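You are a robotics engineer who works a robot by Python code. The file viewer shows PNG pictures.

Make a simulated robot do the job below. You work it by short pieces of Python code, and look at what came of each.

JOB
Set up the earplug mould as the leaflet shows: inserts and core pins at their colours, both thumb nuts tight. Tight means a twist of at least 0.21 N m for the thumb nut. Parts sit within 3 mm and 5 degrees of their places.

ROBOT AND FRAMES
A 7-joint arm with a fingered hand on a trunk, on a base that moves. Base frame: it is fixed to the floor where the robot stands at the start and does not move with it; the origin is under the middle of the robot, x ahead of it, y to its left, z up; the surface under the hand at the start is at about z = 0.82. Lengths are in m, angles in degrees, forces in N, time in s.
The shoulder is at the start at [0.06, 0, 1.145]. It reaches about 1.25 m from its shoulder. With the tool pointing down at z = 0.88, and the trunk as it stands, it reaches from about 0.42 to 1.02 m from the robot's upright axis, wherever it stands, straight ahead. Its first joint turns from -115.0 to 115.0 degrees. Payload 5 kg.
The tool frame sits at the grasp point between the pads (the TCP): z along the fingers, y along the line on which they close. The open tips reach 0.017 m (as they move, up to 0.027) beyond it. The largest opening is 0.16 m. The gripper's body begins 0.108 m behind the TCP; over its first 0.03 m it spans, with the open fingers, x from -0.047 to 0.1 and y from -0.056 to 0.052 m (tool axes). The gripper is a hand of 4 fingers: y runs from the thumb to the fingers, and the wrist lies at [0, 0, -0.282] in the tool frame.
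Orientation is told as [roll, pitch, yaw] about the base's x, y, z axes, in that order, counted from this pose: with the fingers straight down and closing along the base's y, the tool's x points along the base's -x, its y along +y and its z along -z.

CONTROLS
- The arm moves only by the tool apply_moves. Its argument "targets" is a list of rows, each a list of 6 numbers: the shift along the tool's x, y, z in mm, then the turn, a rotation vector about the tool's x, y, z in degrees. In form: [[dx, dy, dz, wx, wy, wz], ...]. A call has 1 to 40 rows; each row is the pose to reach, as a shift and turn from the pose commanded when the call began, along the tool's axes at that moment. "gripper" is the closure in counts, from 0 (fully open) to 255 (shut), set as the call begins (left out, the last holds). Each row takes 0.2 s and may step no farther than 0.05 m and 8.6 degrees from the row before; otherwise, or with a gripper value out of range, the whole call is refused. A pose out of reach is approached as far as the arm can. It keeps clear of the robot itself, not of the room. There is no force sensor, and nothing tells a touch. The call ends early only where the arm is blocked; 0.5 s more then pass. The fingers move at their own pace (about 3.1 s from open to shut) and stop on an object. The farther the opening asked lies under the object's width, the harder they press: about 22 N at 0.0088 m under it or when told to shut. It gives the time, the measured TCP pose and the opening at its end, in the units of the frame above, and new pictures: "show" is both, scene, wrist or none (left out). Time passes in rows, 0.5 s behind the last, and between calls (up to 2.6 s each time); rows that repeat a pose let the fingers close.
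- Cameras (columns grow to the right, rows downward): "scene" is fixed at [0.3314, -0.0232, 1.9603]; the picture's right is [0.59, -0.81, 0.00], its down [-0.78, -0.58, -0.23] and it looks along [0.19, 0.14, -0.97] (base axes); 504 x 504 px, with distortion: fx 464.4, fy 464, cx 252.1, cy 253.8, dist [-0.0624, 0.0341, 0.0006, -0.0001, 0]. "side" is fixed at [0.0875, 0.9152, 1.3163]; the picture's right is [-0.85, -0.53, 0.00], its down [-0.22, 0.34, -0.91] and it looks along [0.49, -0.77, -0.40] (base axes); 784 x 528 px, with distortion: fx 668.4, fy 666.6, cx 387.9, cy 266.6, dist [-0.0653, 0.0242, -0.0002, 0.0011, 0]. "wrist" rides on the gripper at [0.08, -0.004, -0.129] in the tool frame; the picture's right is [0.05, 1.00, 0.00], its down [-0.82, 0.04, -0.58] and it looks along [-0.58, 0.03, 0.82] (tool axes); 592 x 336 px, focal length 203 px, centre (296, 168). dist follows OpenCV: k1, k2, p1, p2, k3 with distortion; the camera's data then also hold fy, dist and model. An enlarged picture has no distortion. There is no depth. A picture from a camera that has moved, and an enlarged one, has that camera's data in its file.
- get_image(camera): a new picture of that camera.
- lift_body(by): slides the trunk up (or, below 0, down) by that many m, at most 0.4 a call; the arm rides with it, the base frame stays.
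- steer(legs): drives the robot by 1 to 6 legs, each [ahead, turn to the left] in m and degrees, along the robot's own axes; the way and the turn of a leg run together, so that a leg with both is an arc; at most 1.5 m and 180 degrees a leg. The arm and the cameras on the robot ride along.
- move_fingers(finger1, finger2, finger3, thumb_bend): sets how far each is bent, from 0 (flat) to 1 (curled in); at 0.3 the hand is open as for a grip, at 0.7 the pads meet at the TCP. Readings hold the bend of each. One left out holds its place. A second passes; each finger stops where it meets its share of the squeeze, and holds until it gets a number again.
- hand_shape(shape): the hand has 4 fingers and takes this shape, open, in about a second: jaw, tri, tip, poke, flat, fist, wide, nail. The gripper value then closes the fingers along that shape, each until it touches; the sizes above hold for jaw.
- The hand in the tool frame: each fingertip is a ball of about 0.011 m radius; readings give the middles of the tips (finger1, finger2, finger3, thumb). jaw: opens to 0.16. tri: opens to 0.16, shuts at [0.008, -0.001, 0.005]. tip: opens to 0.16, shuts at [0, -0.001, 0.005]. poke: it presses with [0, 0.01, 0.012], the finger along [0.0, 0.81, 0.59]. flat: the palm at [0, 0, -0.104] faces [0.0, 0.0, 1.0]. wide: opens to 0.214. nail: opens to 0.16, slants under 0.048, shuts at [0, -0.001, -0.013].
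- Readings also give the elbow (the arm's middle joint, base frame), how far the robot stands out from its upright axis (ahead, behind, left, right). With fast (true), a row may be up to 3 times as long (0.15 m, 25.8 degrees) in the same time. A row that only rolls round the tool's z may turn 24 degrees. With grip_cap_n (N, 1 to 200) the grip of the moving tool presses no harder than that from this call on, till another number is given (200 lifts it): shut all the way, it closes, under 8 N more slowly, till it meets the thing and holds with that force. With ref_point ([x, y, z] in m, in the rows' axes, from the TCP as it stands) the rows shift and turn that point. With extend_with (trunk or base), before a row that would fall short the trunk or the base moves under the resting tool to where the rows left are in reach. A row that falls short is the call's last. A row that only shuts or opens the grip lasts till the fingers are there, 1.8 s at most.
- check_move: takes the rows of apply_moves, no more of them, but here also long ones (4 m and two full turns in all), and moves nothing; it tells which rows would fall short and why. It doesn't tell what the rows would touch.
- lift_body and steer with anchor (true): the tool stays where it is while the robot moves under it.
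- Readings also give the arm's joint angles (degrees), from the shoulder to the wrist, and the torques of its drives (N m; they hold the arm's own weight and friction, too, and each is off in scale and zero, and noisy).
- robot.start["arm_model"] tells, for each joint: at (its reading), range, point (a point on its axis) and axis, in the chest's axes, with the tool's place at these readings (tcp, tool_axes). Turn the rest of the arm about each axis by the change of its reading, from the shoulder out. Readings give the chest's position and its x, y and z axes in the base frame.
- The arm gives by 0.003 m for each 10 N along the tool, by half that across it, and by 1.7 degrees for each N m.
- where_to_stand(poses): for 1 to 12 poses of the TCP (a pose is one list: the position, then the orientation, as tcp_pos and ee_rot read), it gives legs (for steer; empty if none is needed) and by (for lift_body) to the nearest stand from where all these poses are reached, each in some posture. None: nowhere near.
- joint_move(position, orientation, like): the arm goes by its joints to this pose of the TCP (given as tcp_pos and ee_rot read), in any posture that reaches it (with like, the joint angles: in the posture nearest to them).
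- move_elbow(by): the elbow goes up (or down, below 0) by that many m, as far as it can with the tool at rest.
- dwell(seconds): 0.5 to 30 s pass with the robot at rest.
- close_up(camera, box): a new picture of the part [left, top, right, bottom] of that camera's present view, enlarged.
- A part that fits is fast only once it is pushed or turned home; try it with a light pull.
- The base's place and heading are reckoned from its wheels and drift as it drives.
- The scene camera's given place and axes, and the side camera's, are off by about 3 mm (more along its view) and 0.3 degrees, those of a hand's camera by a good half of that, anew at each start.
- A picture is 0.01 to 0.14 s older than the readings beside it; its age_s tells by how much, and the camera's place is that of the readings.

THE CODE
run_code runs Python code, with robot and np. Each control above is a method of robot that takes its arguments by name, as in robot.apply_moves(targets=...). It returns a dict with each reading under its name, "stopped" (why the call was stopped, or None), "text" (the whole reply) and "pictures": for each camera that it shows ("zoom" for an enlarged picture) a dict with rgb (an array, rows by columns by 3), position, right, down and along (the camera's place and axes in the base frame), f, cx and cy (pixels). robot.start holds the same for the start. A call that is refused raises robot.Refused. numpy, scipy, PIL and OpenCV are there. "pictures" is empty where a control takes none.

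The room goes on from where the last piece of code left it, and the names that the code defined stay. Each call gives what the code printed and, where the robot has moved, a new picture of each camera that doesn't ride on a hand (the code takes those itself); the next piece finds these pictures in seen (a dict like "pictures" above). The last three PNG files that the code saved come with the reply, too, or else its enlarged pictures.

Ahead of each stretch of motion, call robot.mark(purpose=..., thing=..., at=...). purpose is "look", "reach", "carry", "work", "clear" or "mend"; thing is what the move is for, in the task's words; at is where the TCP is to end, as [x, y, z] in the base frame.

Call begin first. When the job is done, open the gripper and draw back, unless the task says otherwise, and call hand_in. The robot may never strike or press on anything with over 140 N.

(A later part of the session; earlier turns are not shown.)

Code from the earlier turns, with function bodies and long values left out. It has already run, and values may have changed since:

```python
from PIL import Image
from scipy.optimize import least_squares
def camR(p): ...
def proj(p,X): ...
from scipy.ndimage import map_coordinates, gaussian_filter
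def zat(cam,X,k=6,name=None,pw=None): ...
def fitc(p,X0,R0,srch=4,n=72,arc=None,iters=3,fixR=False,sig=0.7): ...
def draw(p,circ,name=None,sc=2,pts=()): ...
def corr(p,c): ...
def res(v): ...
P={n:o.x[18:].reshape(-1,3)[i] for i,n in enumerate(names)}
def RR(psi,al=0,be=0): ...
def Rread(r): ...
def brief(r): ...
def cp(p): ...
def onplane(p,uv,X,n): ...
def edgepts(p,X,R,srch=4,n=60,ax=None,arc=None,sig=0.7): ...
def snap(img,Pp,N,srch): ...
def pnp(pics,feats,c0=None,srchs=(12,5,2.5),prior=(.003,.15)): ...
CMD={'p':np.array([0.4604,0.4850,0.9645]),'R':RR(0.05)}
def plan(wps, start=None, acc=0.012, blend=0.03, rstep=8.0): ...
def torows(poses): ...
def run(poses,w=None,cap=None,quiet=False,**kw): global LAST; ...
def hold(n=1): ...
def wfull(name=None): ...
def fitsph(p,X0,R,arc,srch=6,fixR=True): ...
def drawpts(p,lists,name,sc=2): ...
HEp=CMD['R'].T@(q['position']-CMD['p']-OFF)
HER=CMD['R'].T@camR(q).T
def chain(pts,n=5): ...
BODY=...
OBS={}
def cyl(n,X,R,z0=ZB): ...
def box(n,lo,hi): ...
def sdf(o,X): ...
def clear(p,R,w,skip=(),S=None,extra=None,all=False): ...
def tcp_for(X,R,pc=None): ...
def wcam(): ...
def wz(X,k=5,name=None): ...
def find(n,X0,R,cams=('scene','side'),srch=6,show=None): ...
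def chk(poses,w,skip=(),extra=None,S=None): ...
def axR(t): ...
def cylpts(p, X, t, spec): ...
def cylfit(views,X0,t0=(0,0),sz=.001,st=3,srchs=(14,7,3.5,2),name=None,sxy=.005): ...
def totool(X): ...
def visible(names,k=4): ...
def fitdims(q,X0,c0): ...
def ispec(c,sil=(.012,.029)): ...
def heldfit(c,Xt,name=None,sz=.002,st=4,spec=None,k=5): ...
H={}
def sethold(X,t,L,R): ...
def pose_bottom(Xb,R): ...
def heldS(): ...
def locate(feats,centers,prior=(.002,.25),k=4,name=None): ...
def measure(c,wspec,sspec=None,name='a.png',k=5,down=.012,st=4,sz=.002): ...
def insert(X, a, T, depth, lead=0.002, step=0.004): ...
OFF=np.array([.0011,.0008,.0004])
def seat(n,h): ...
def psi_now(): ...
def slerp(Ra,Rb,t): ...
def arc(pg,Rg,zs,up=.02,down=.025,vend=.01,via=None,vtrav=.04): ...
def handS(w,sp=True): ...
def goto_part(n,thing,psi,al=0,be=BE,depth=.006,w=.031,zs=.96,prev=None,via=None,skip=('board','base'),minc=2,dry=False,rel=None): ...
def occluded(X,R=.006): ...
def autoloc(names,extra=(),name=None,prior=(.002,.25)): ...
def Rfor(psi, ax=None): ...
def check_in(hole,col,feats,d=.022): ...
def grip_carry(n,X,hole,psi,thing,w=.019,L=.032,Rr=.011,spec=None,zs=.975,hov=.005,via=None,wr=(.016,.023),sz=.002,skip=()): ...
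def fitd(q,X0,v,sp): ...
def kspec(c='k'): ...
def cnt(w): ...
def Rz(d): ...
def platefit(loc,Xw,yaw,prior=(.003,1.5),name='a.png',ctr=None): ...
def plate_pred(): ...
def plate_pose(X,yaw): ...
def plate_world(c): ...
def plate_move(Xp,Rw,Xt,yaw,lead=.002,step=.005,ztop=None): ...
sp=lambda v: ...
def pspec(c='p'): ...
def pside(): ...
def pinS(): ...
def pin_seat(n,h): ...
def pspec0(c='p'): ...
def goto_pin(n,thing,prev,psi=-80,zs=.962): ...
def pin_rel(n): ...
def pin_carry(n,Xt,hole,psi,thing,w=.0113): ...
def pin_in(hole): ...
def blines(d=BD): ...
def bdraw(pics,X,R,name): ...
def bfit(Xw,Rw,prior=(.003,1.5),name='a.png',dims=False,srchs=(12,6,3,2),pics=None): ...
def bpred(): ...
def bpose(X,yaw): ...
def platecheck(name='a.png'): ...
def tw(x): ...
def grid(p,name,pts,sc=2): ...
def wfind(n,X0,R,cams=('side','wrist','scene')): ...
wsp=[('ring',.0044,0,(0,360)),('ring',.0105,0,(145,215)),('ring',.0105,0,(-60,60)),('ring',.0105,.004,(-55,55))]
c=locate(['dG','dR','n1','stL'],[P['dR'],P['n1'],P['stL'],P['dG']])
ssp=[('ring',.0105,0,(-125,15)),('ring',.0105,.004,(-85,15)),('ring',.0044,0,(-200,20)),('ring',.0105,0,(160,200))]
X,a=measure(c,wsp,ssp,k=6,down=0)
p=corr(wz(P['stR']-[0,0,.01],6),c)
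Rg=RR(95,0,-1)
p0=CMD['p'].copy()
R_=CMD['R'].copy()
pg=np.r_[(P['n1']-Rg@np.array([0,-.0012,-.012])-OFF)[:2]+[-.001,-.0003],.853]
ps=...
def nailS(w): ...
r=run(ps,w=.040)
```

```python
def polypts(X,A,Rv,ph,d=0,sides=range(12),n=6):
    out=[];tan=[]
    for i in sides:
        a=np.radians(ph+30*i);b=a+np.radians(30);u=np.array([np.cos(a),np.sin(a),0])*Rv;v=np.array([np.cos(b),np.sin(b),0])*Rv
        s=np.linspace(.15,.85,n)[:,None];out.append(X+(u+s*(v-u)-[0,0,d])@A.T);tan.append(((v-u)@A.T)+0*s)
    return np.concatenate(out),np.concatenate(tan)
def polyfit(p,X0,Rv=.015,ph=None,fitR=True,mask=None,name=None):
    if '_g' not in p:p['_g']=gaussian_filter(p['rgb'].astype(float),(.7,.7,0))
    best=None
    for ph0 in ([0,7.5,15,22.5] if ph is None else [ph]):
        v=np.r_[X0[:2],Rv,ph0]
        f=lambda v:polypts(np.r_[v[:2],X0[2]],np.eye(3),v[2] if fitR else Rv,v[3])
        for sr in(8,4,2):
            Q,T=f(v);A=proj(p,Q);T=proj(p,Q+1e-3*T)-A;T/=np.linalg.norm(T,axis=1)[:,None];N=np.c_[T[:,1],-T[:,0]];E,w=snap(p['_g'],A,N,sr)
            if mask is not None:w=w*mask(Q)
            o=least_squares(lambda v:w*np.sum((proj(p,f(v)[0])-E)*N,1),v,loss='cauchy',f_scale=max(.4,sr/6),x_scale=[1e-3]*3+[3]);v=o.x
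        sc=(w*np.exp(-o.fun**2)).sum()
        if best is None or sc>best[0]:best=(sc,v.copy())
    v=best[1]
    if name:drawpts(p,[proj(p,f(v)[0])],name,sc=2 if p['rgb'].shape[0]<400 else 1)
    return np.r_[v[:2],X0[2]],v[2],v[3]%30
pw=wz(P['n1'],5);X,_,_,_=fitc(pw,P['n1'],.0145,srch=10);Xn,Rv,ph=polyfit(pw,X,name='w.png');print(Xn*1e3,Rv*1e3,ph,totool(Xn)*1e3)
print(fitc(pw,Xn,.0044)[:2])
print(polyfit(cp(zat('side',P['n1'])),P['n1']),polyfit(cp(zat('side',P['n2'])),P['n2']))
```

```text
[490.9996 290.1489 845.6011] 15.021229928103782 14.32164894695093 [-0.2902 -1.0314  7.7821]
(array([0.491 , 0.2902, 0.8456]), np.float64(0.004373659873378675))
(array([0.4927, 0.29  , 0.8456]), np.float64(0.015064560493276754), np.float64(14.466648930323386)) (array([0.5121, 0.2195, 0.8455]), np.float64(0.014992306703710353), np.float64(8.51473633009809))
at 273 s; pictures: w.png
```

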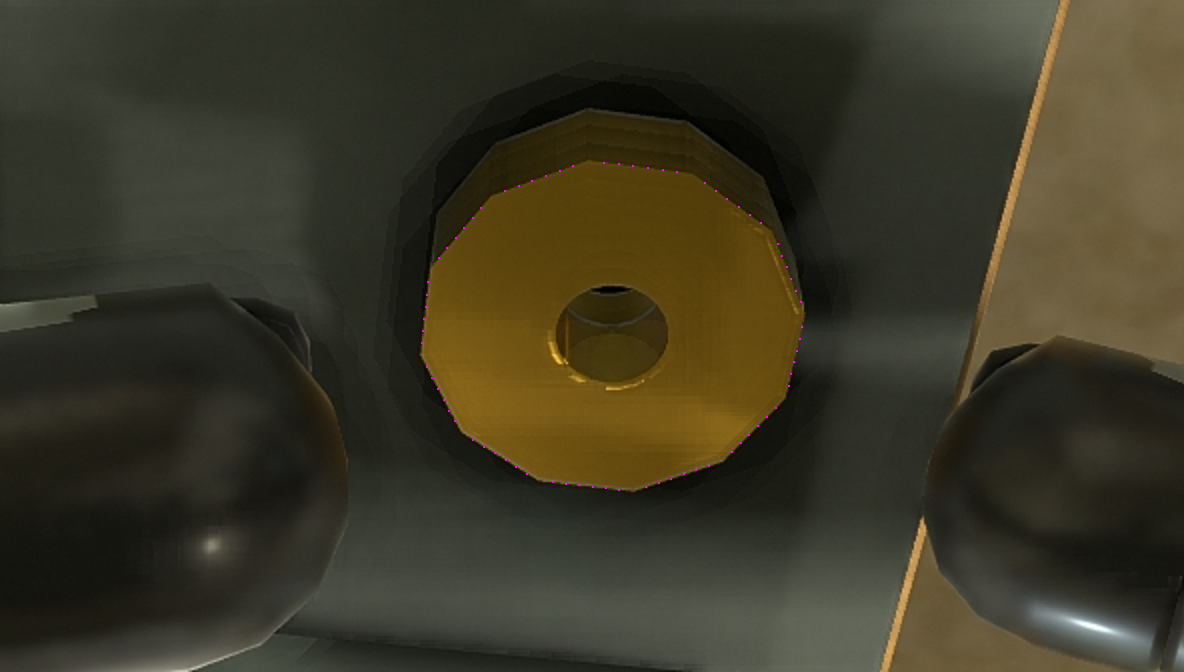

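```python
Rg=RR(89.5,0,-1);pg=np.r_[(Xn-Rg@np.array([0,-.0002,-.013])-OFF)[:2],.8305]
r=run(plan([(pg+[0,0,.012],Rg,.007,.003),(pg,Rg,.005)],acc=.004))
wz(tw([0,0,-.008]),4,'w0.png')
r=run(hold(1),w=.0235,cap=6);brief(r)
wz(tw([0,0,-.008]),4,'w.png');p=cp(zat('side',P['n1'],6));grid(p,'s.png',[],sc=1)
```

```text
[7 rows] t=274.1 cmd=[0.4895 0.2894 0.8305] err=[-0.6  0.  -0.4] [-0.2  0.  -0.1] w=0.037 j7=-113.5 stop=None
[1 rows] t=275.4 cmd=[0.4895 0.2894 0.8305] err=[-0.4 -0.2 -0.4] [-0.2 -0.1 -0.1] w=0.0275 j7=-113.5 stop=None
t 275.4 tcp [0.4891, 0.2892, 0.8301] rot [0.9, 0.2, 89.4] w 0.0275 stop None
  j [11.8, 30.0, 55.3, 123.0, -34.6, 45.3, -113.5] el [0.3324, -0.0191, 1.4146] tq [1.58, -21.25, 3.47, -9.54, -0.05, 0.15, 0.44]
  tips [[0.0298, 0.115, -0.007], [-0.0004, 0.0221, -0.0125], [-0.0297, 0.1132, -0.0049], [-0.0003, -0.0267, -0.0144]] bend [0.1, 0.7, 0.11, 0.53]
at 275 s; pictures: scene, side, w0.png, w.png, s.png
```

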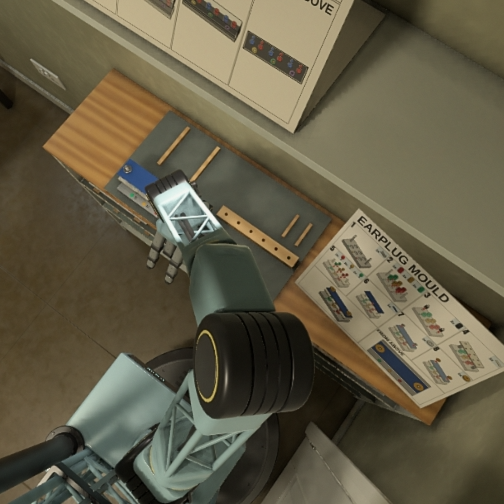

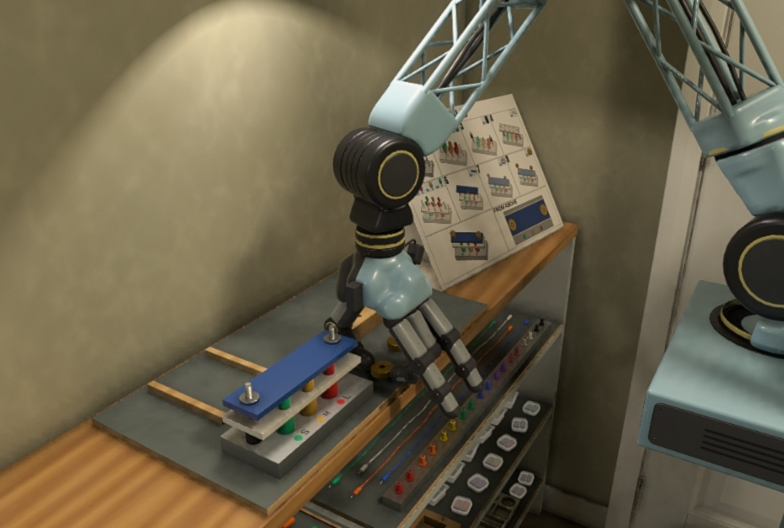

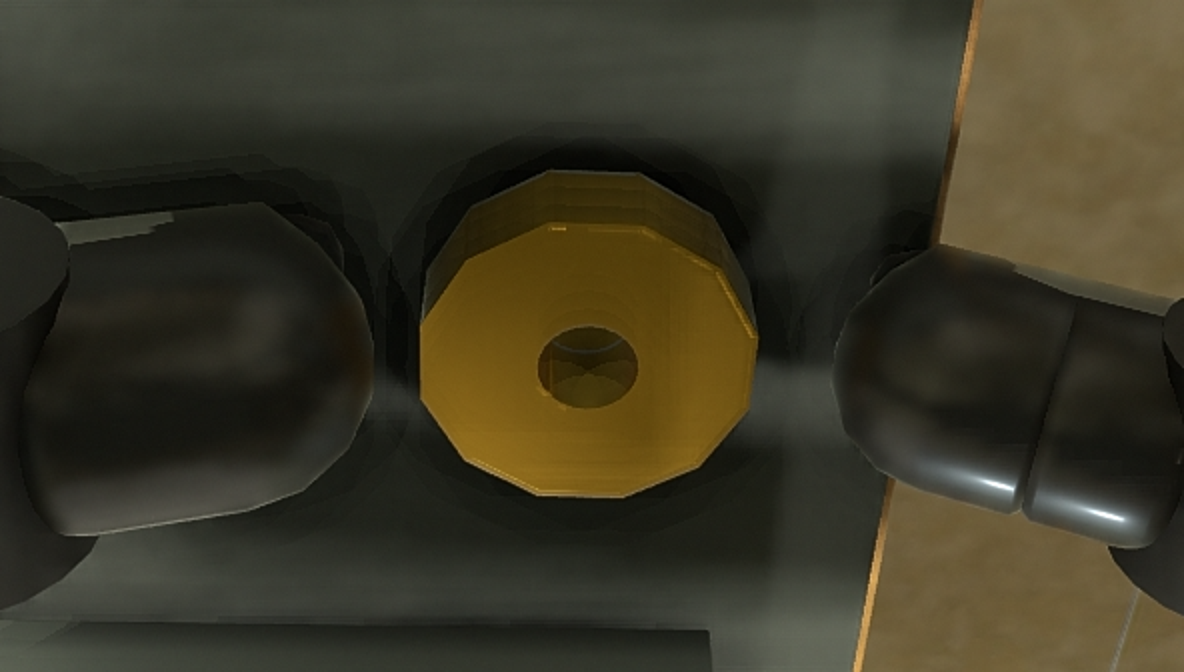

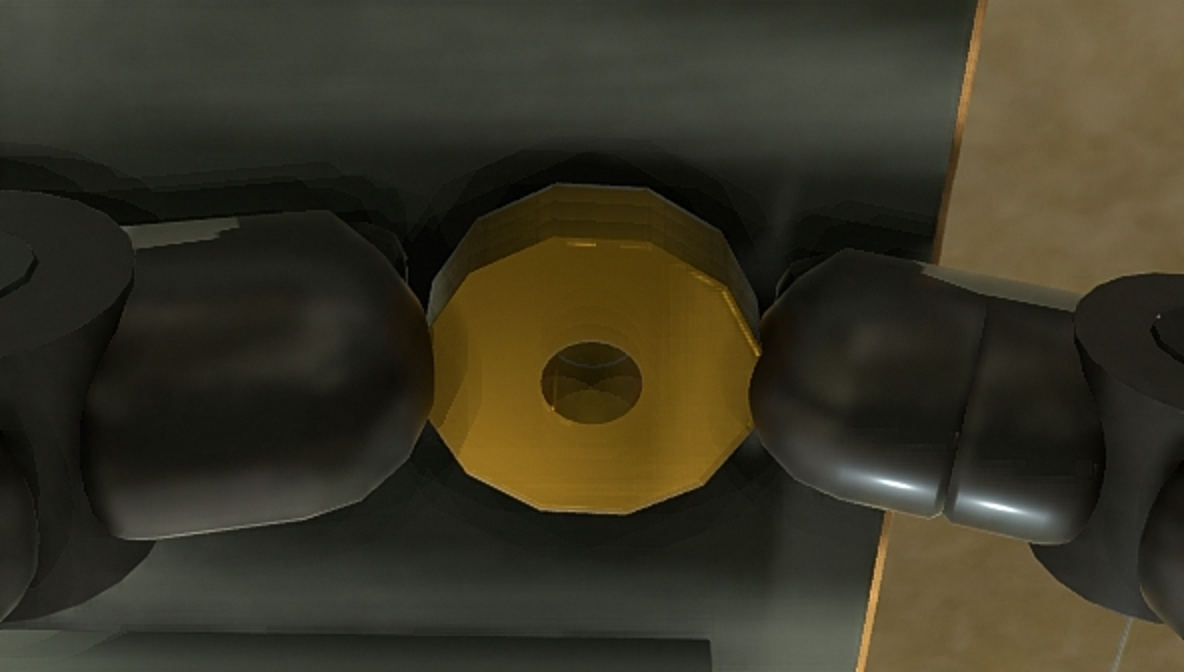

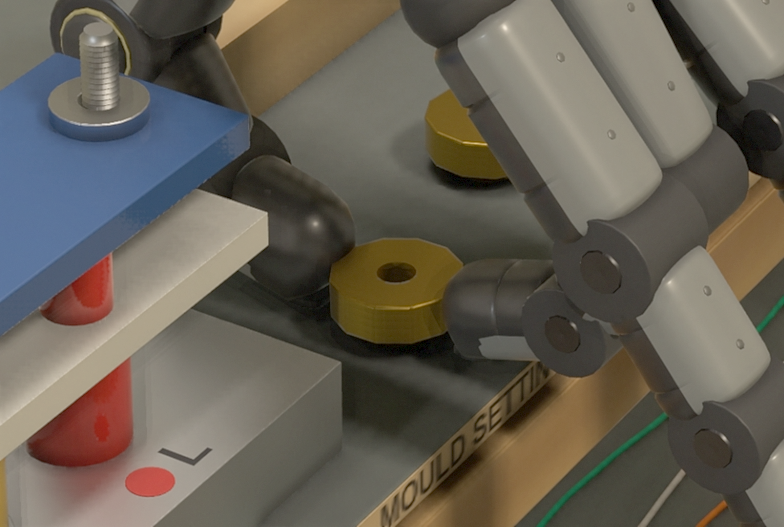

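```python
pw=wz(P['n1'],5);X,Rv,ph=polyfit(pw,Xn,ph=14.4,fitR=False);NT=totool(X);print(NT*1e3,ph)
p0=CMD['p'].copy();R_=CMD['R'].copy();Rg=RR(130)
pg=np.r_[(P['stR']-Rg@NT-OFF)[:2]+[-.0015,-.0002],.930]
ps=plan([(p0+[0,0,.03],R_,.008,.006),(np.r_[p0[:2],.944],slerp(R_,Rg,.3),.025,.022),(np.r_[pg[:2],.944],slerp(R_,Rg,.95),.02,.012),(pg,Rg,.007)],acc=.006)
OBS.pop('n1');S=np.r_[nailS(.028),[(0,0,-.005,.0)],[(x,y,-.002,.003) for x,y in((.012,0),(-.012,0),(0,.012),(0,-.012))]]
print([clear(p+OFF,R,0,S=S,skip=('board',)) for p,R in ps])
robot.mark(purpose='carry',thing='thumb nut',at=list(pg-[0,0,.008]))
r=run(ps);brief(r);wfull('w.png');zat('side',P['stR'],6,'s.png');
```

```text
[ -0.8756  -0.0949 -14.705 ] 13.567554912599448
[(21.2, 'rack'), (23.7, 'rack'), (26.3, 'rack'), (26.9, 'blue'), (26.9, 'blue'), (25.9, 'blue'), (26.3, 'blue'), (33.1, 'blue'), (41.4, 'stR'), (35.5, 'stR'), (24.9, 'stR'), (18.8, 'stR'), (17.2, 'stR'), (16.6, 'stR'), (14.0, 'stR'), (8.3, 'stR'), (6.1, 'stR')]
[17 rows] t=279.3 cmd=[0.5229 0.3492 0.93  ] err=[ 1.3 -0.2  0.2] [-0.13  0.15 -0.3 ] w=0.0262 j7=-150.2 stop=None
t 279.3 tcp [0.5242, 0.349, 0.9302] rot [0.2, 0.0, 129.7] w 0.0262 stop None
  j [15.0, 34.0, 69.0, 110.3, -36.3, 61.7, -150.2] el [0.352, -0.0367, 1.4008] tq [1.87, -23.18, 5.36, -11.4, 0.0, 0.28, 0.33]
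  tips [[0.0301, 0.0952, 0.005], [-0.0003, 0.0218, -0.0113], [-0.0295, 0.0942, 0.0041], [-0.0001, -0.0261, -0.0155]] bend [0.27, 0.7, 0.27, 0.53]
at 279 s; pictures: scene, side, w.png, s.png
```

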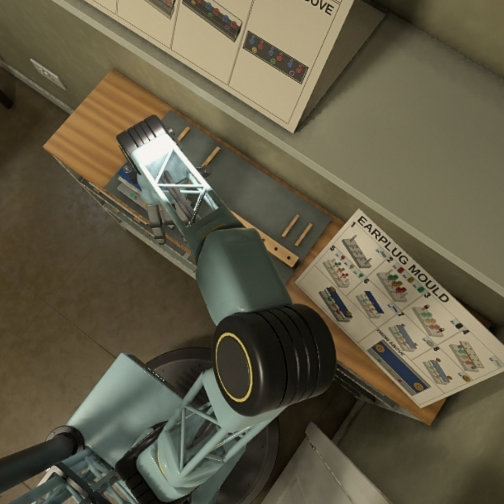

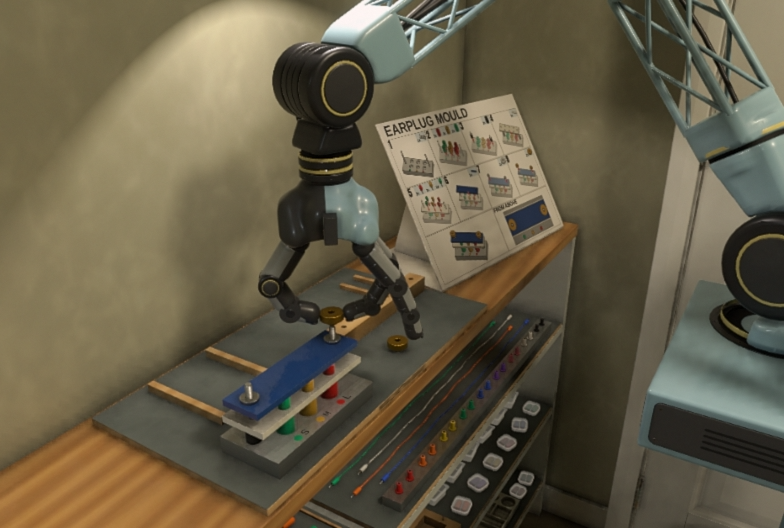

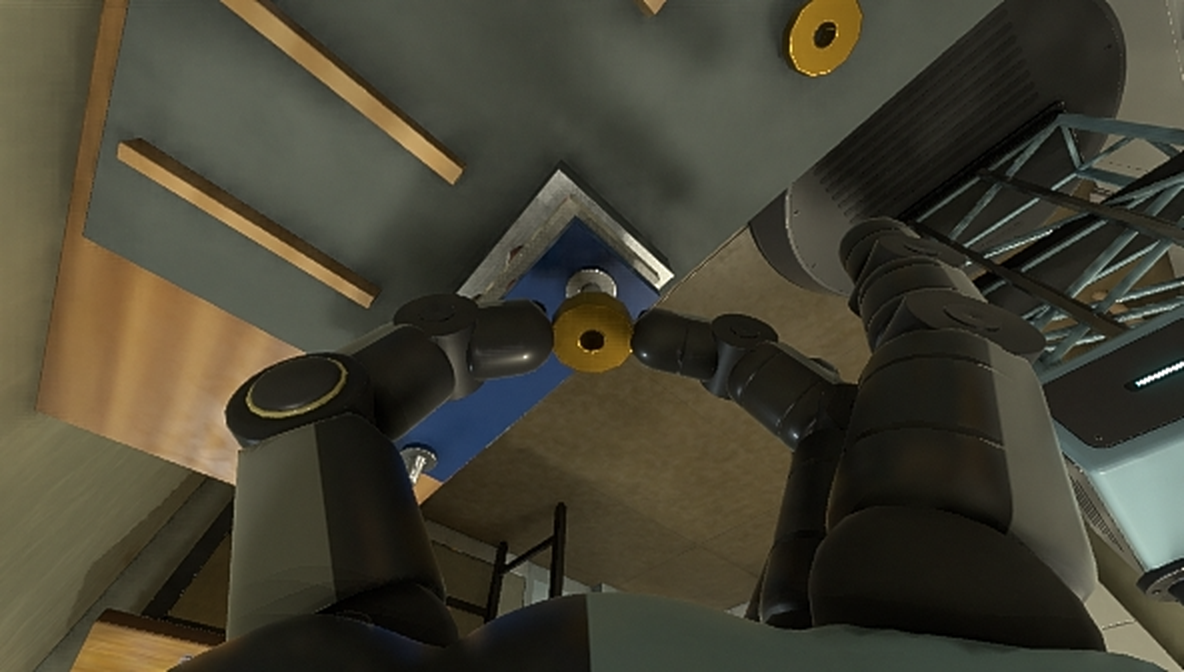

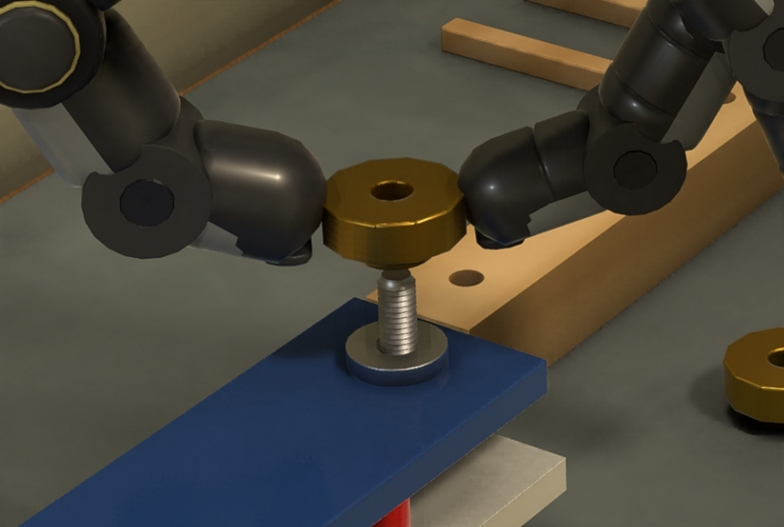

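```python
def arcfit(p,X0,R,arcs,z=None):
    X,t,e=cylfit([(p,[('ring',R,d,a) for d,a in arcs])],np.array(X0),sz=1e-6,st=1e-3,srchs=(8,4,2));return X
ps_=cp(zat('side',P['stR']-[0,0,.005]))
P['w1']=arcfit(ps_,np.r_[P['stR'][:2],.9095],.0105,[(0,(-140,140)),(.004,(-80,80))])
P['w2']=arcfit(cp(zat('side',P['stL']-[0,0,.015])),np.r_[P['stL'][:2],.9095],.0105,[(0,(-140,140)),(.004,(-80,80))])
print(P['w1']*1e3,P['w2']*1e3)
def nutpts(p,v,fing=True):
    A=axR(v[3:5]);X=v[:3];u=np.array(p['position'])-X;ac=np.degrees(np.arctan2(u[1],u[0]));out=[];tan=[]
    return A,X,ac
def nutfit(pics,X0,ph0,t0=(0,0),sz=.003,st=3,name='a.png',srchs=(12,6,3,2),bore=True,ph_s=5):
    v0=np.r_[X0,t0,ph0];v=v0.copy();sig=np.r_[.004,.004,sz,np.radians(st),np.radians(st),ph_s]
    def pts(p,v):
        A=axR(v[3:5]);X=v[:3];u=np.array(p['position'])-v0[:3];ac=np.degrees(np.arctan2(u[1],u[0]))
        near=[i for i in range(12) if abs((ph0+30*i+15-ac+180)%360-180)<70]
        a,b=polypts(X,A,.015,v[5]);c_,d=polypts(X,A,.015,v[5],d=.009,sides=near);L=[a,c_];T=[b,d]
        if bore:
            th=np.linspace(0,2*np.pi,24,endpoint=False);L.append(X+.0044*np.c_[np.cos(th),np.sin(th),0*th]@A.T);T.append(np.c_[-np.sin(th),np.cos(th),0*th]@A.T)
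        return np.concatenate(L),np.concatenate(T)
    for sr in srchs:
        D=[]
        for p in pics:
            if '_g' not in p:p['_g']=gaussian_filter(p['rgb'].astype(float),(.7,.7,0))
            Q,T=pts(p,v);A=proj(p,Q);T=proj(p,Q+1e-4*T)-A;T/=np.linalg.norm(T,axis=1)[:,None];N=np.c_[T[:,1],-T[:,0]];E,w=snap(p['_g'],A,N,sr);D.append((p,E,N,w))
        o=least_squares(lambda v:np.concatenate([w*np.sum((proj(p,pts(p,v)[0])-E)*N,1) for p,E,N,w in D]+[(v-v0)/sig]),v,loss='cauchy',f_scale=max(.4,sr/6),x_scale=[1e-3]*3+[.02]*2+[2]);v=o.x
    if name:
        ims=[]
        for p in pics:
            q=dict(p);q['rgb']=(255*(p['rgb']/255.)**.65).astype('uint8');ims.append(drawpts(q,[proj(p,pts(p,v)[0])],None,sc=1))
        M=Image.new('RGB',(sum(i.width for i in ims),max(i.height for i in ims)));x=0
        for i in ims:M.paste(i,(x,0));x+=i.width
        M.save(name)
    print('  nut top',(v[:3]*1e3).round(2),'tilt',np.degrees(v[3:5]).round(2),'ph',round(v[5],1),'res',np.median(abs(o.fun)).round(2))
    return v
c=locate(['n2','w1','w2'],[P['n2'],P['w1'],P['w2']],name='w.png')
X0=tw(NT);pw=corr(wz(X0,6),c);v=nutfit([pw,ps_],X0+c[:3],13.6+40.5)
v2=nutfit([ps_],v[:3],v[5],name=None);v3=nutfit([pw],v[:3],v[5],name=None);print(P['stR']*1e3)
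```

```text
[525.5816 351.0281 909.5   ] [524.8472 498.6442 909.5   ]
  pnp [ 1.12 -0.87  0.67] [ 0.02 -0.23 -0.34] res 0.22 n 3
  nut top [525.5  350.38 944.66] tilt [-0.2   0.26] ph 54.6 res 0.11
  nut top [532.33 341.76 938.78] tilt [-1.1  -0.29] ph 54.2 res 0.17
  nut top [525.44 350.45 944.51] tilt [-0.21  0.33] ph 54.5 res 0.1
[525.0045 350.9313 926.1012]
at 279 s; pictures: w.png, a.png
```

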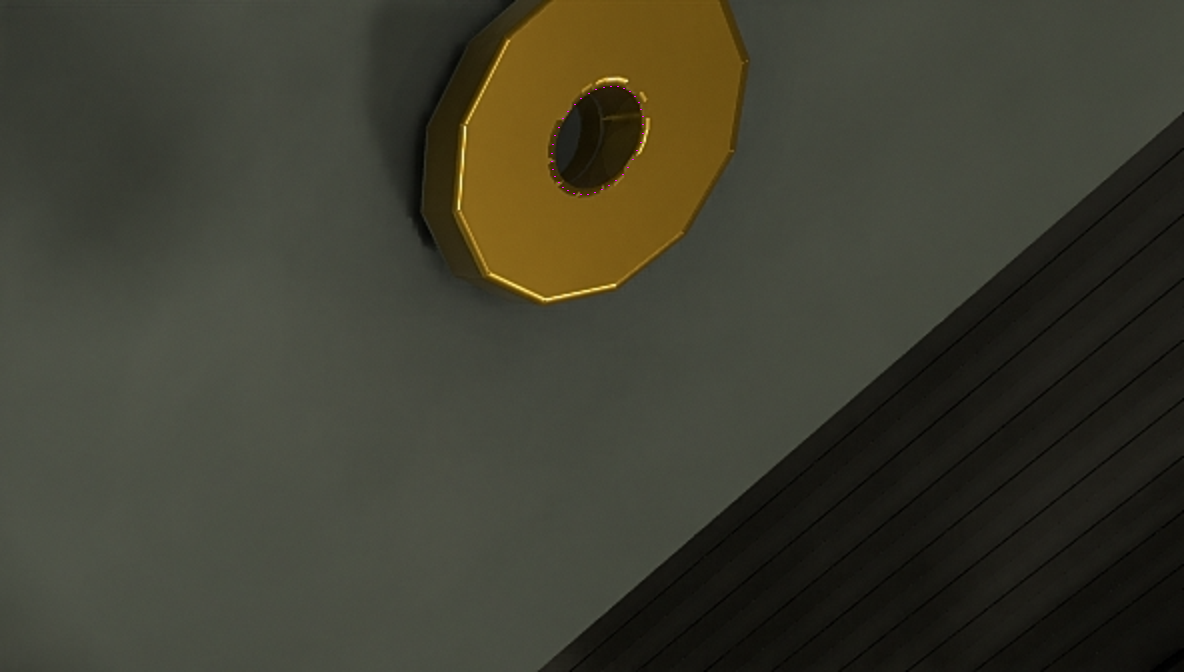

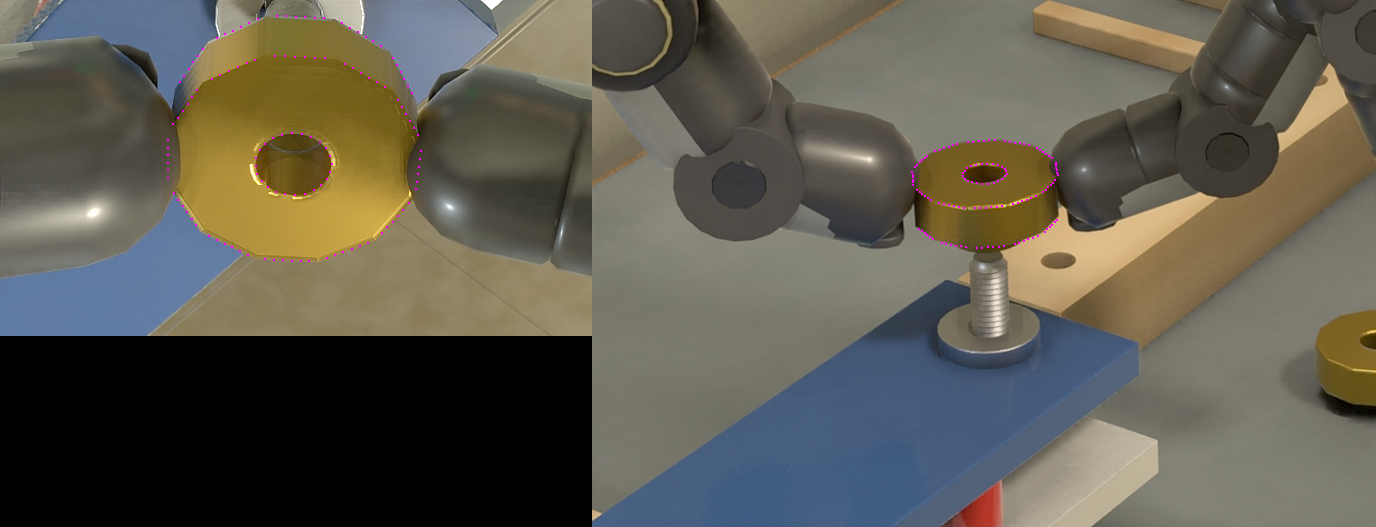

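```python
d=P['stR']-v[:3];p1=CMD['p']+np.r_[d[:2],0]
ps=plan([(p1-[0,0,.003],CMD['R'],.003,.001),(p1-[0,0,.0085],CMD['R'],.003)],acc=.002)
r=run(ps);brief(r)
def nutnow(Xg,ph,feats,name='a.png',side=True,st=3):
    c=locate(feats,[P[f] for f in feats]) if feats else np.zeros(6)
    p0=wz(Xg,6);pw=corr(p0,c);pics=[pw]+([cp(zat('side',Xg-[0,0,.012]))] if side else [])
    v=nutfit(pics,Xg,ph,name=name,st=st)
    print('  nut in tool',((HEp+HER@camR(pw)@(v[:3]-pw['position']))*1e3).round(2),'bottom',round(v[2]*1e3-14,2));return v
v=nutnow(np.r_[P['stR'][:2],v[2]-.0085],v[5],['n2','w2'])
```

```text
[5 rows] t=280.6 cmd=[0.5224 0.3498 0.9215] err=[ 0.7 -0.6 -0.3] [-0.05  0.22 -0.4 ] w=0.0262 j7=-149.7 stop=None
t 280.6 tcp [0.5231, 0.3492, 0.9212] rot [0.2, -0.1, 129.6] w 0.0262 stop None
  j [14.5, 34.4, 68.4, 110.8, -36.9, 60.9, -149.7] el [0.3566, -0.0365, 1.3952] tq [0.1, -23.08, 5.9, -10.99, 0.19, 0.38, 0.49]
  tips [[0.0301, 0.0952, 0.005], [0.0, 0.0227, -0.0125], [-0.0295, 0.0942, 0.0041], [-0.0001, -0.0261, -0.0155]] bend [0.27, 0.7, 0.27, 0.53]
  pnp [-4.85 -7.94 -0.22] [ 1.33 -1.76 -1.22] res 0.32 n 2
  nut top [525.49 350.58 935.79] tilt [-1.03  0.23] ph 54.3 res 0.06
  nut in tool [ -1.96  -4.24 -14.17] bottom 921.79
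at 281 s; pictures: scene, side, a.png
```

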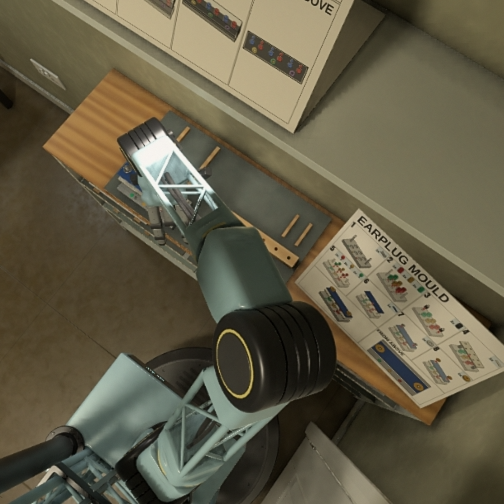

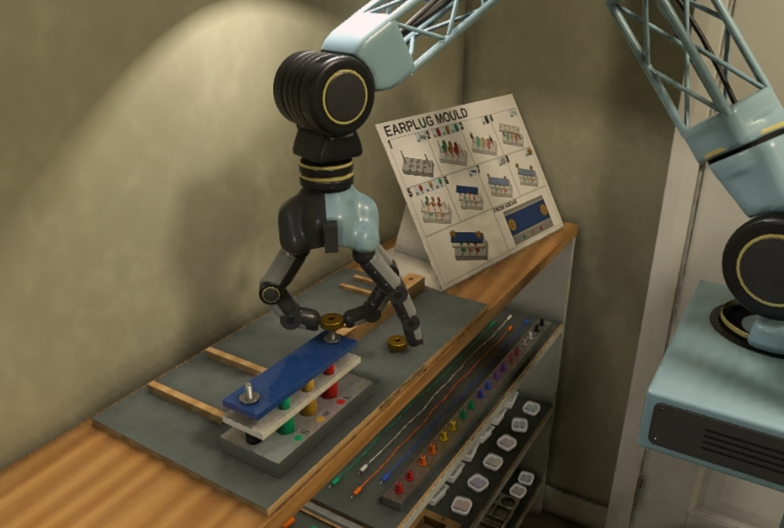

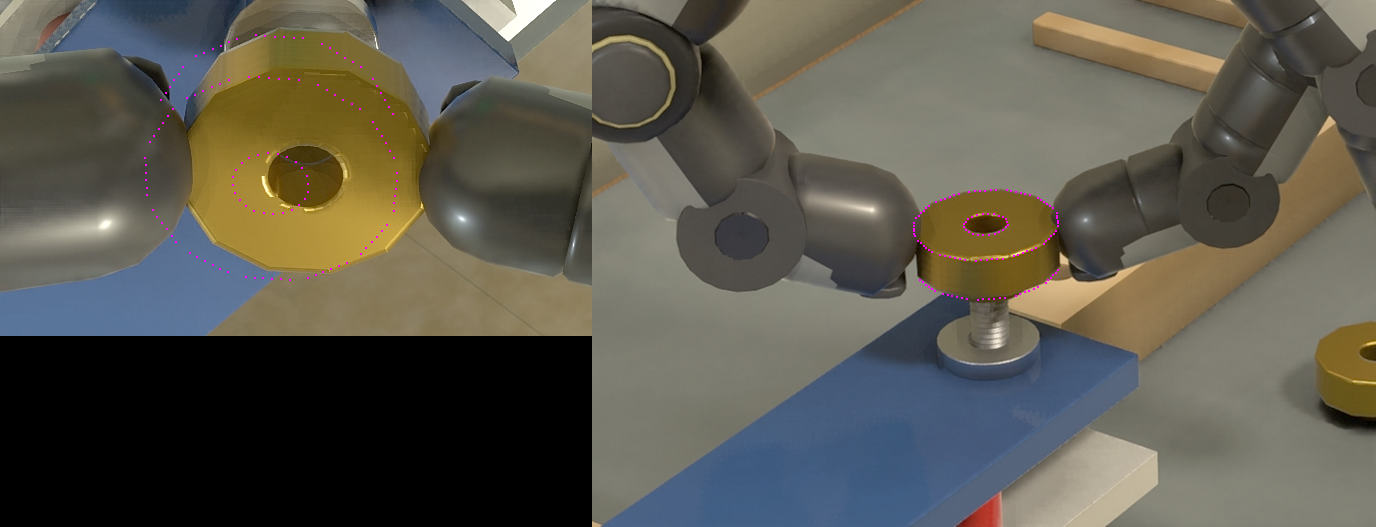

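```python
def sidenut(st,z0,ph0=None,name=None,zr=(0,)):
    p=cp(zat('side',np.r_[P[st][:2],z0-.01]));p['_g']=gaussian_filter(p['rgb'].astype(float),(.7,.7,0));best=None
    u=np.array(p['position'])-P[st];ac=np.degrees(np.arctan2(u[1],u[0]))
    for dz in zr:
      for ph in ([0,7.5,15,22.5] if ph0 is None else [ph0]):
        near=[i for i in range(12) if abs((ph+30*i+15-ac+180)%360-180)<70];th=np.linspace(0,2*np.pi,24,endpoint=False)
        def pts(v):
            X=np.array([v[0],v[1],v[2]]);a,b=polypts(X,np.eye(3),.015,v[3]);c_,d=polypts(X,np.eye(3),.015,v[3],d=.009,sides=near)
            return np.r_[a,c_,X+.0044*np.c_[np.cos(th),np.sin(th),0*th]],np.r_[b,d,np.c_[-np.sin(th),np.cos(th),0*th]]
        v0=np.r_[P[st][:2],z0+dz,ph];v=v0.copy();ud=u[:2]/np.linalg.norm(u[:2])
        for sr in(8,4,2):
            Q,T=pts(v);A=proj(p,Q);T=proj(p,Q+1e-4*T)-A;T/=np.linalg.norm(T,axis=1)[:,None];N=np.c_[T[:,1],-T[:,0]];E,w=snap(p['_g'],A,N,sr)
            o=least_squares(lambda v:np.r_[w*np.sum((proj(p,pts(v)[0])-E)*N,1)],v,loss='cauchy',f_scale=max(.4,sr/6),x_scale=[1e-3]*3+[2],bounds=([-9,-9,0,-999],[9,9,9,999])) if False else None
            lat=np.array([-ud[1],ud[0]]);g=lambda q:np.r_[P[st][:2]+q[0]*lat,q[1],q[2]]
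            o=least_squares(lambda q:w*np.sum((proj(p,pts(g(q))[0])-E)*N,1),[(v[:2]-P[st][:2])@lat,v[2],v[3]],loss='cauchy',f_scale=max(.4,sr/6),x_scale=[1e-3,1e-3,2]);v=g(o.x)
        sc=(w*np.exp(-(o.fun/.6)**2)).sum()
        if best is None or sc>best[0]:best=(sc,v.copy(),o.x[0],pts(v)[0])
    sc,v,l,Q=best;print(f'  side: top {v[2]*1e3:.2f} lat {l*1e3:.2f} ph {v[3]%30:.1f} score {sc:.0f}')
    q=dict(p);q['rgb']=(255*(p['rgb']/255.)**.65).astype('uint8');im=drawpts(q,[proj(p,Q)],name,sc=1)
    return v[2],v[3]%30,im
def wristnut(Xt,ph0=None,name=None):
    X0=tw(Xt);p=wz(X0,6)
    X,_,ph=polyfit(p,X0,ph=ph0,fitR=False);v=nutfit([p],X,ph,name=None,sz=.004)
    t=totool(v[:3]);print('  wrist: nut top in tool',(t*1e3).round(2))
    q=dict(p);q['rgb']=(255*(p['rgb']/255.)**.65).astype('uint8');im=drawpts(q,[proj(p,polypts(v[:3],axR(v[3:5]),.015,v[5])[0])],name,sc=1)
    return t,v[5]%30,im
def both(ims,name='a.png'):
    M=Image.new('RGB',(sum(i.width for i in ims),max(i.height for i in ims)));x=0
    for i in ims:M.paste(i,(x,0));x+=i.width
    M.save(name)
z,ph,i1=sidenut('stR',.936);NT,ph2,i2=wristnut(NT);both([i2,i1])
```

```text
side: top 936.21 lat 0.10 ph 26.1 score 55
  nut top [522.55 352.14 934.33] tilt [0.81 0.31] ph 24.5 res 0.1
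  wrist: nut top in tool [ -1.82  -0.3  -12.43]
at 281 s; pictures: a.png
```

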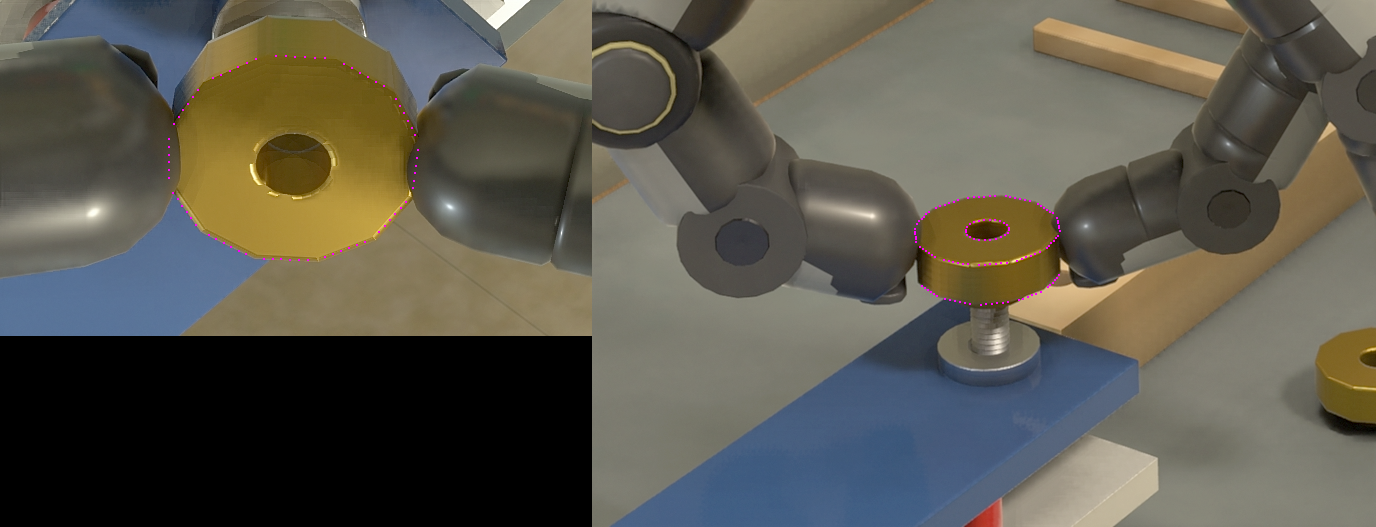

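```python
r=run(plan([(CMD['p']-[0,0,.004],CMD['R'],.002)],acc=.002));brief(r)
def wristnut(zt,name=None,ph0=None,X0=None):
    X0=tw([-.0008,0,zt]) if X0 is None else X0;p=wz(X0,6)
    X,_,ph=polyfit(p,X0,ph=ph0,fitR=False);t=totool(X);print('  wrist: nut top in tool',(t*1e3).round(2),'ph',round(ph,1))
    q=dict(p);q['rgb']=(255*(p['rgb']/255.)**.65).astype('uint8');im=drawpts(q,[proj(p,polypts(X,np.eye(3),.015,ph)[0])],name,sc=1)
    return t,ph,im
z,ph,i1=sidenut('stR',.933,zr=(-.001,.001,.003));NT,ph2,i2=wristnut(-.0142);both([i2,i1])
```

```text
[3 rows] t=281.3 cmd=[0.5224 0.3498 0.9175] err=[ 0.8 -1.5 -0.1] [-0.06  0.08 -0.4 ] w=0.0262 j7=-149.5 stop=None
t 281.3 tcp [0.5232, 0.3483, 0.9174] rot [0.1, 0.0, 129.6] w 0.0262 stop None
  j [14.3, 34.6, 68.1, 111.0, -37.2, 60.6, -149.5] el [0.3576, -0.0351, 1.3976] tq [-0.24, -22.26, 5.84, -10.29, 0.08, 0.14, 0.35]
  tips [[0.0301, 0.0952, 0.005], [0.0, 0.0227, -0.0125], [-0.0295, 0.0942, 0.0041], [-0.0001, -0.0261, -0.0155]] bend [0.27, 0.7, 0.27, 0.53]
  side: top 932.79 lat -0.55 ph 24.5 score 51
  wrist: nut top in tool [ -0.6   -0.21 -14.2 ] ph 24.5
at 281 s; pictures: scene, side, a.png
```

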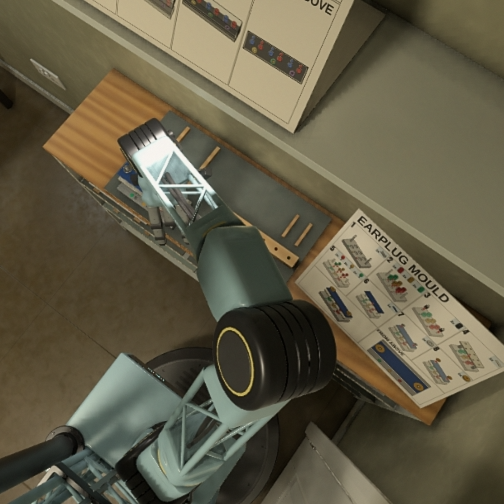

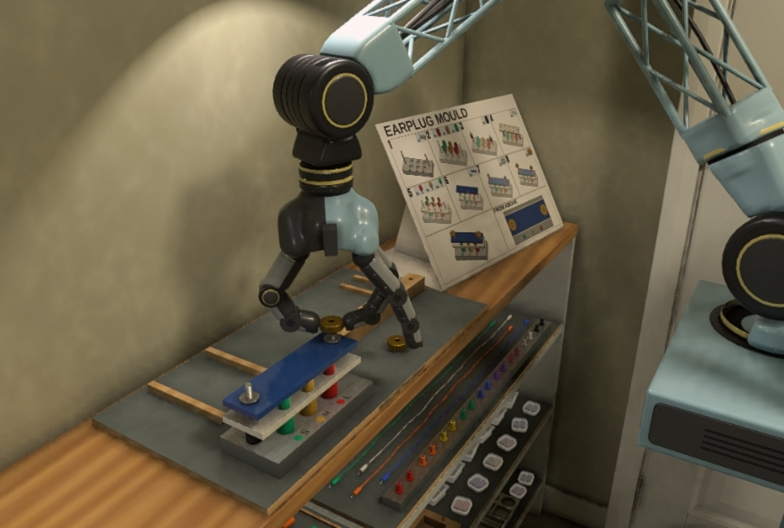

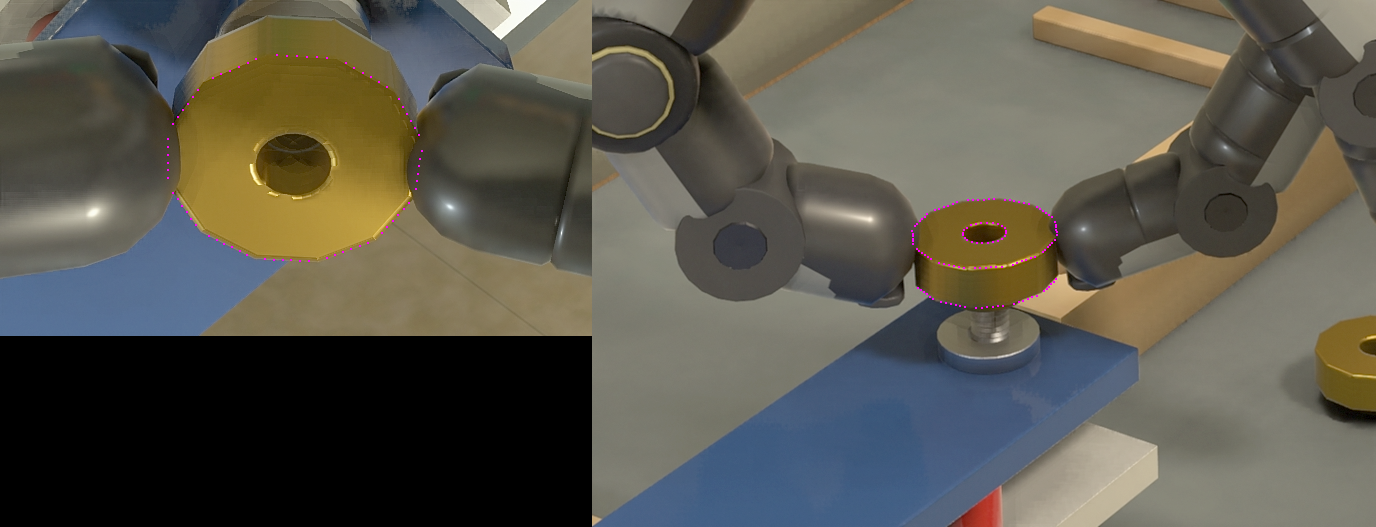

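```python
r=run(plan([(CMD['p']-[.0004,.0003,.004],CMD['R'],.002)],acc=.002));brief(r)
z,ph,i1=sidenut('stR',.929,zr=(-.001,.001,.003));NT,ph2,i2=wristnut(-.0142);both([i2,i1])
```

```text
[4 rows] t=282.3 cmd=[0.522  0.3495 0.9135] err=[ 2.4 -1.  -0.5] [-0.13  0.15 -0.4 ] w=0.0262 j7=-149.2 stop=None
t 282.3 tcp [0.5244, 0.3485, 0.913] rot [0.2, 0.0, 129.6] w 0.0262 stop None
  j [14.1, 34.8, 67.8, 111.3, -37.5, 60.2, -149.2] el [0.3586, -0.0357, 1.3917] tq [1.49, -23.54, 6.87, -9.99, 0.26, -0.1, 0.42]
  tips [[0.0301, 0.0952, 0.005], [0.0, 0.0227, -0.0125], [-0.0295, 0.0942, 0.0041], [-0.0001, -0.0261, -0.0155]] bend [0.27, 0.7, 0.27, 0.53]
  side: top 928.16 lat -0.12 ph 24.0 score 53
  wrist: nut top in tool [ -0.2   -0.21 -14.2 ] ph 25.1
at 282 s; pictures: scene, side, a.png
```

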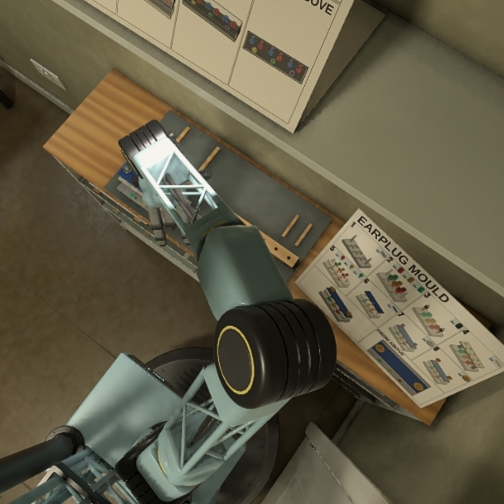

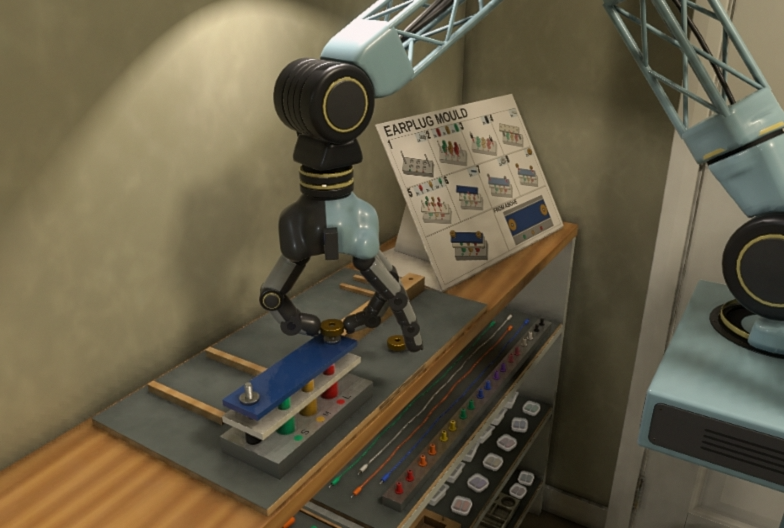

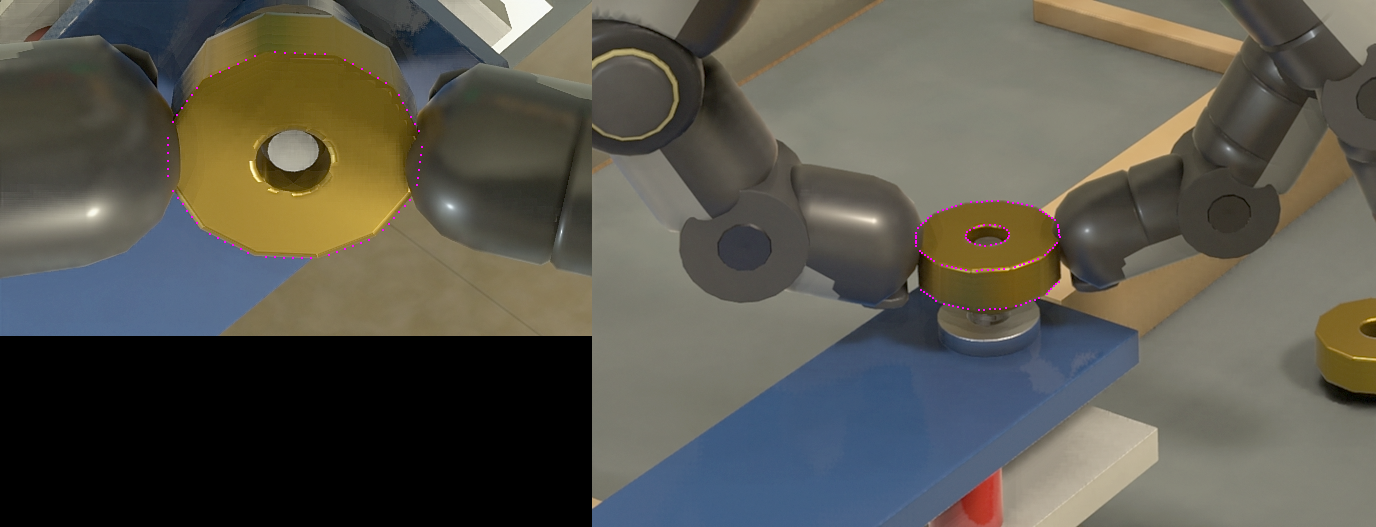

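```python
r=run(plan([(CMD['p']+[.0002,-.0003,-.003],CMD['R'],.002)],acc=.002));brief(r)
z,ph,i1=sidenut('stR',.926,zr=(-.001,.001,.003));NT,ph2,i2=wristnut(-.0142);both([i2,i1])
```

```text
[3 rows] t=282.9 cmd=[0.5222 0.3492 0.9105] err=[0.8 0.8 1. ] [-0.06  0.08 -0.4 ] w=0.0265 j7=-149.2 stop=None
t 282.9 tcp [0.523, 0.35, 0.9115] rot [0.1, 0.0, 129.6] w 0.0265 stop None
  j [14.1, 34.8, 67.7, 111.4, -37.6, 59.9, -149.2] el [0.3586, -0.0357, 1.3917] tq [0.45, -21.25, 5.29, -7.5, 0.51, 0.75, 0.38]
  tips [[0.0301, 0.0952, 0.005], [-0.0003, 0.0215, -0.0125], [-0.0295, 0.0942, 0.0041], [-0.0006, -0.0263, -0.0143]] bend [0.27, 0.7, 0.27, 0.53]
  side: top 928.12 lat -0.15 ph 23.4 score 54
  wrist: nut top in tool [ -1.2  -0.3 -14.2] ph 24.4
at 283 s; pictures: scene, side, a.png
```

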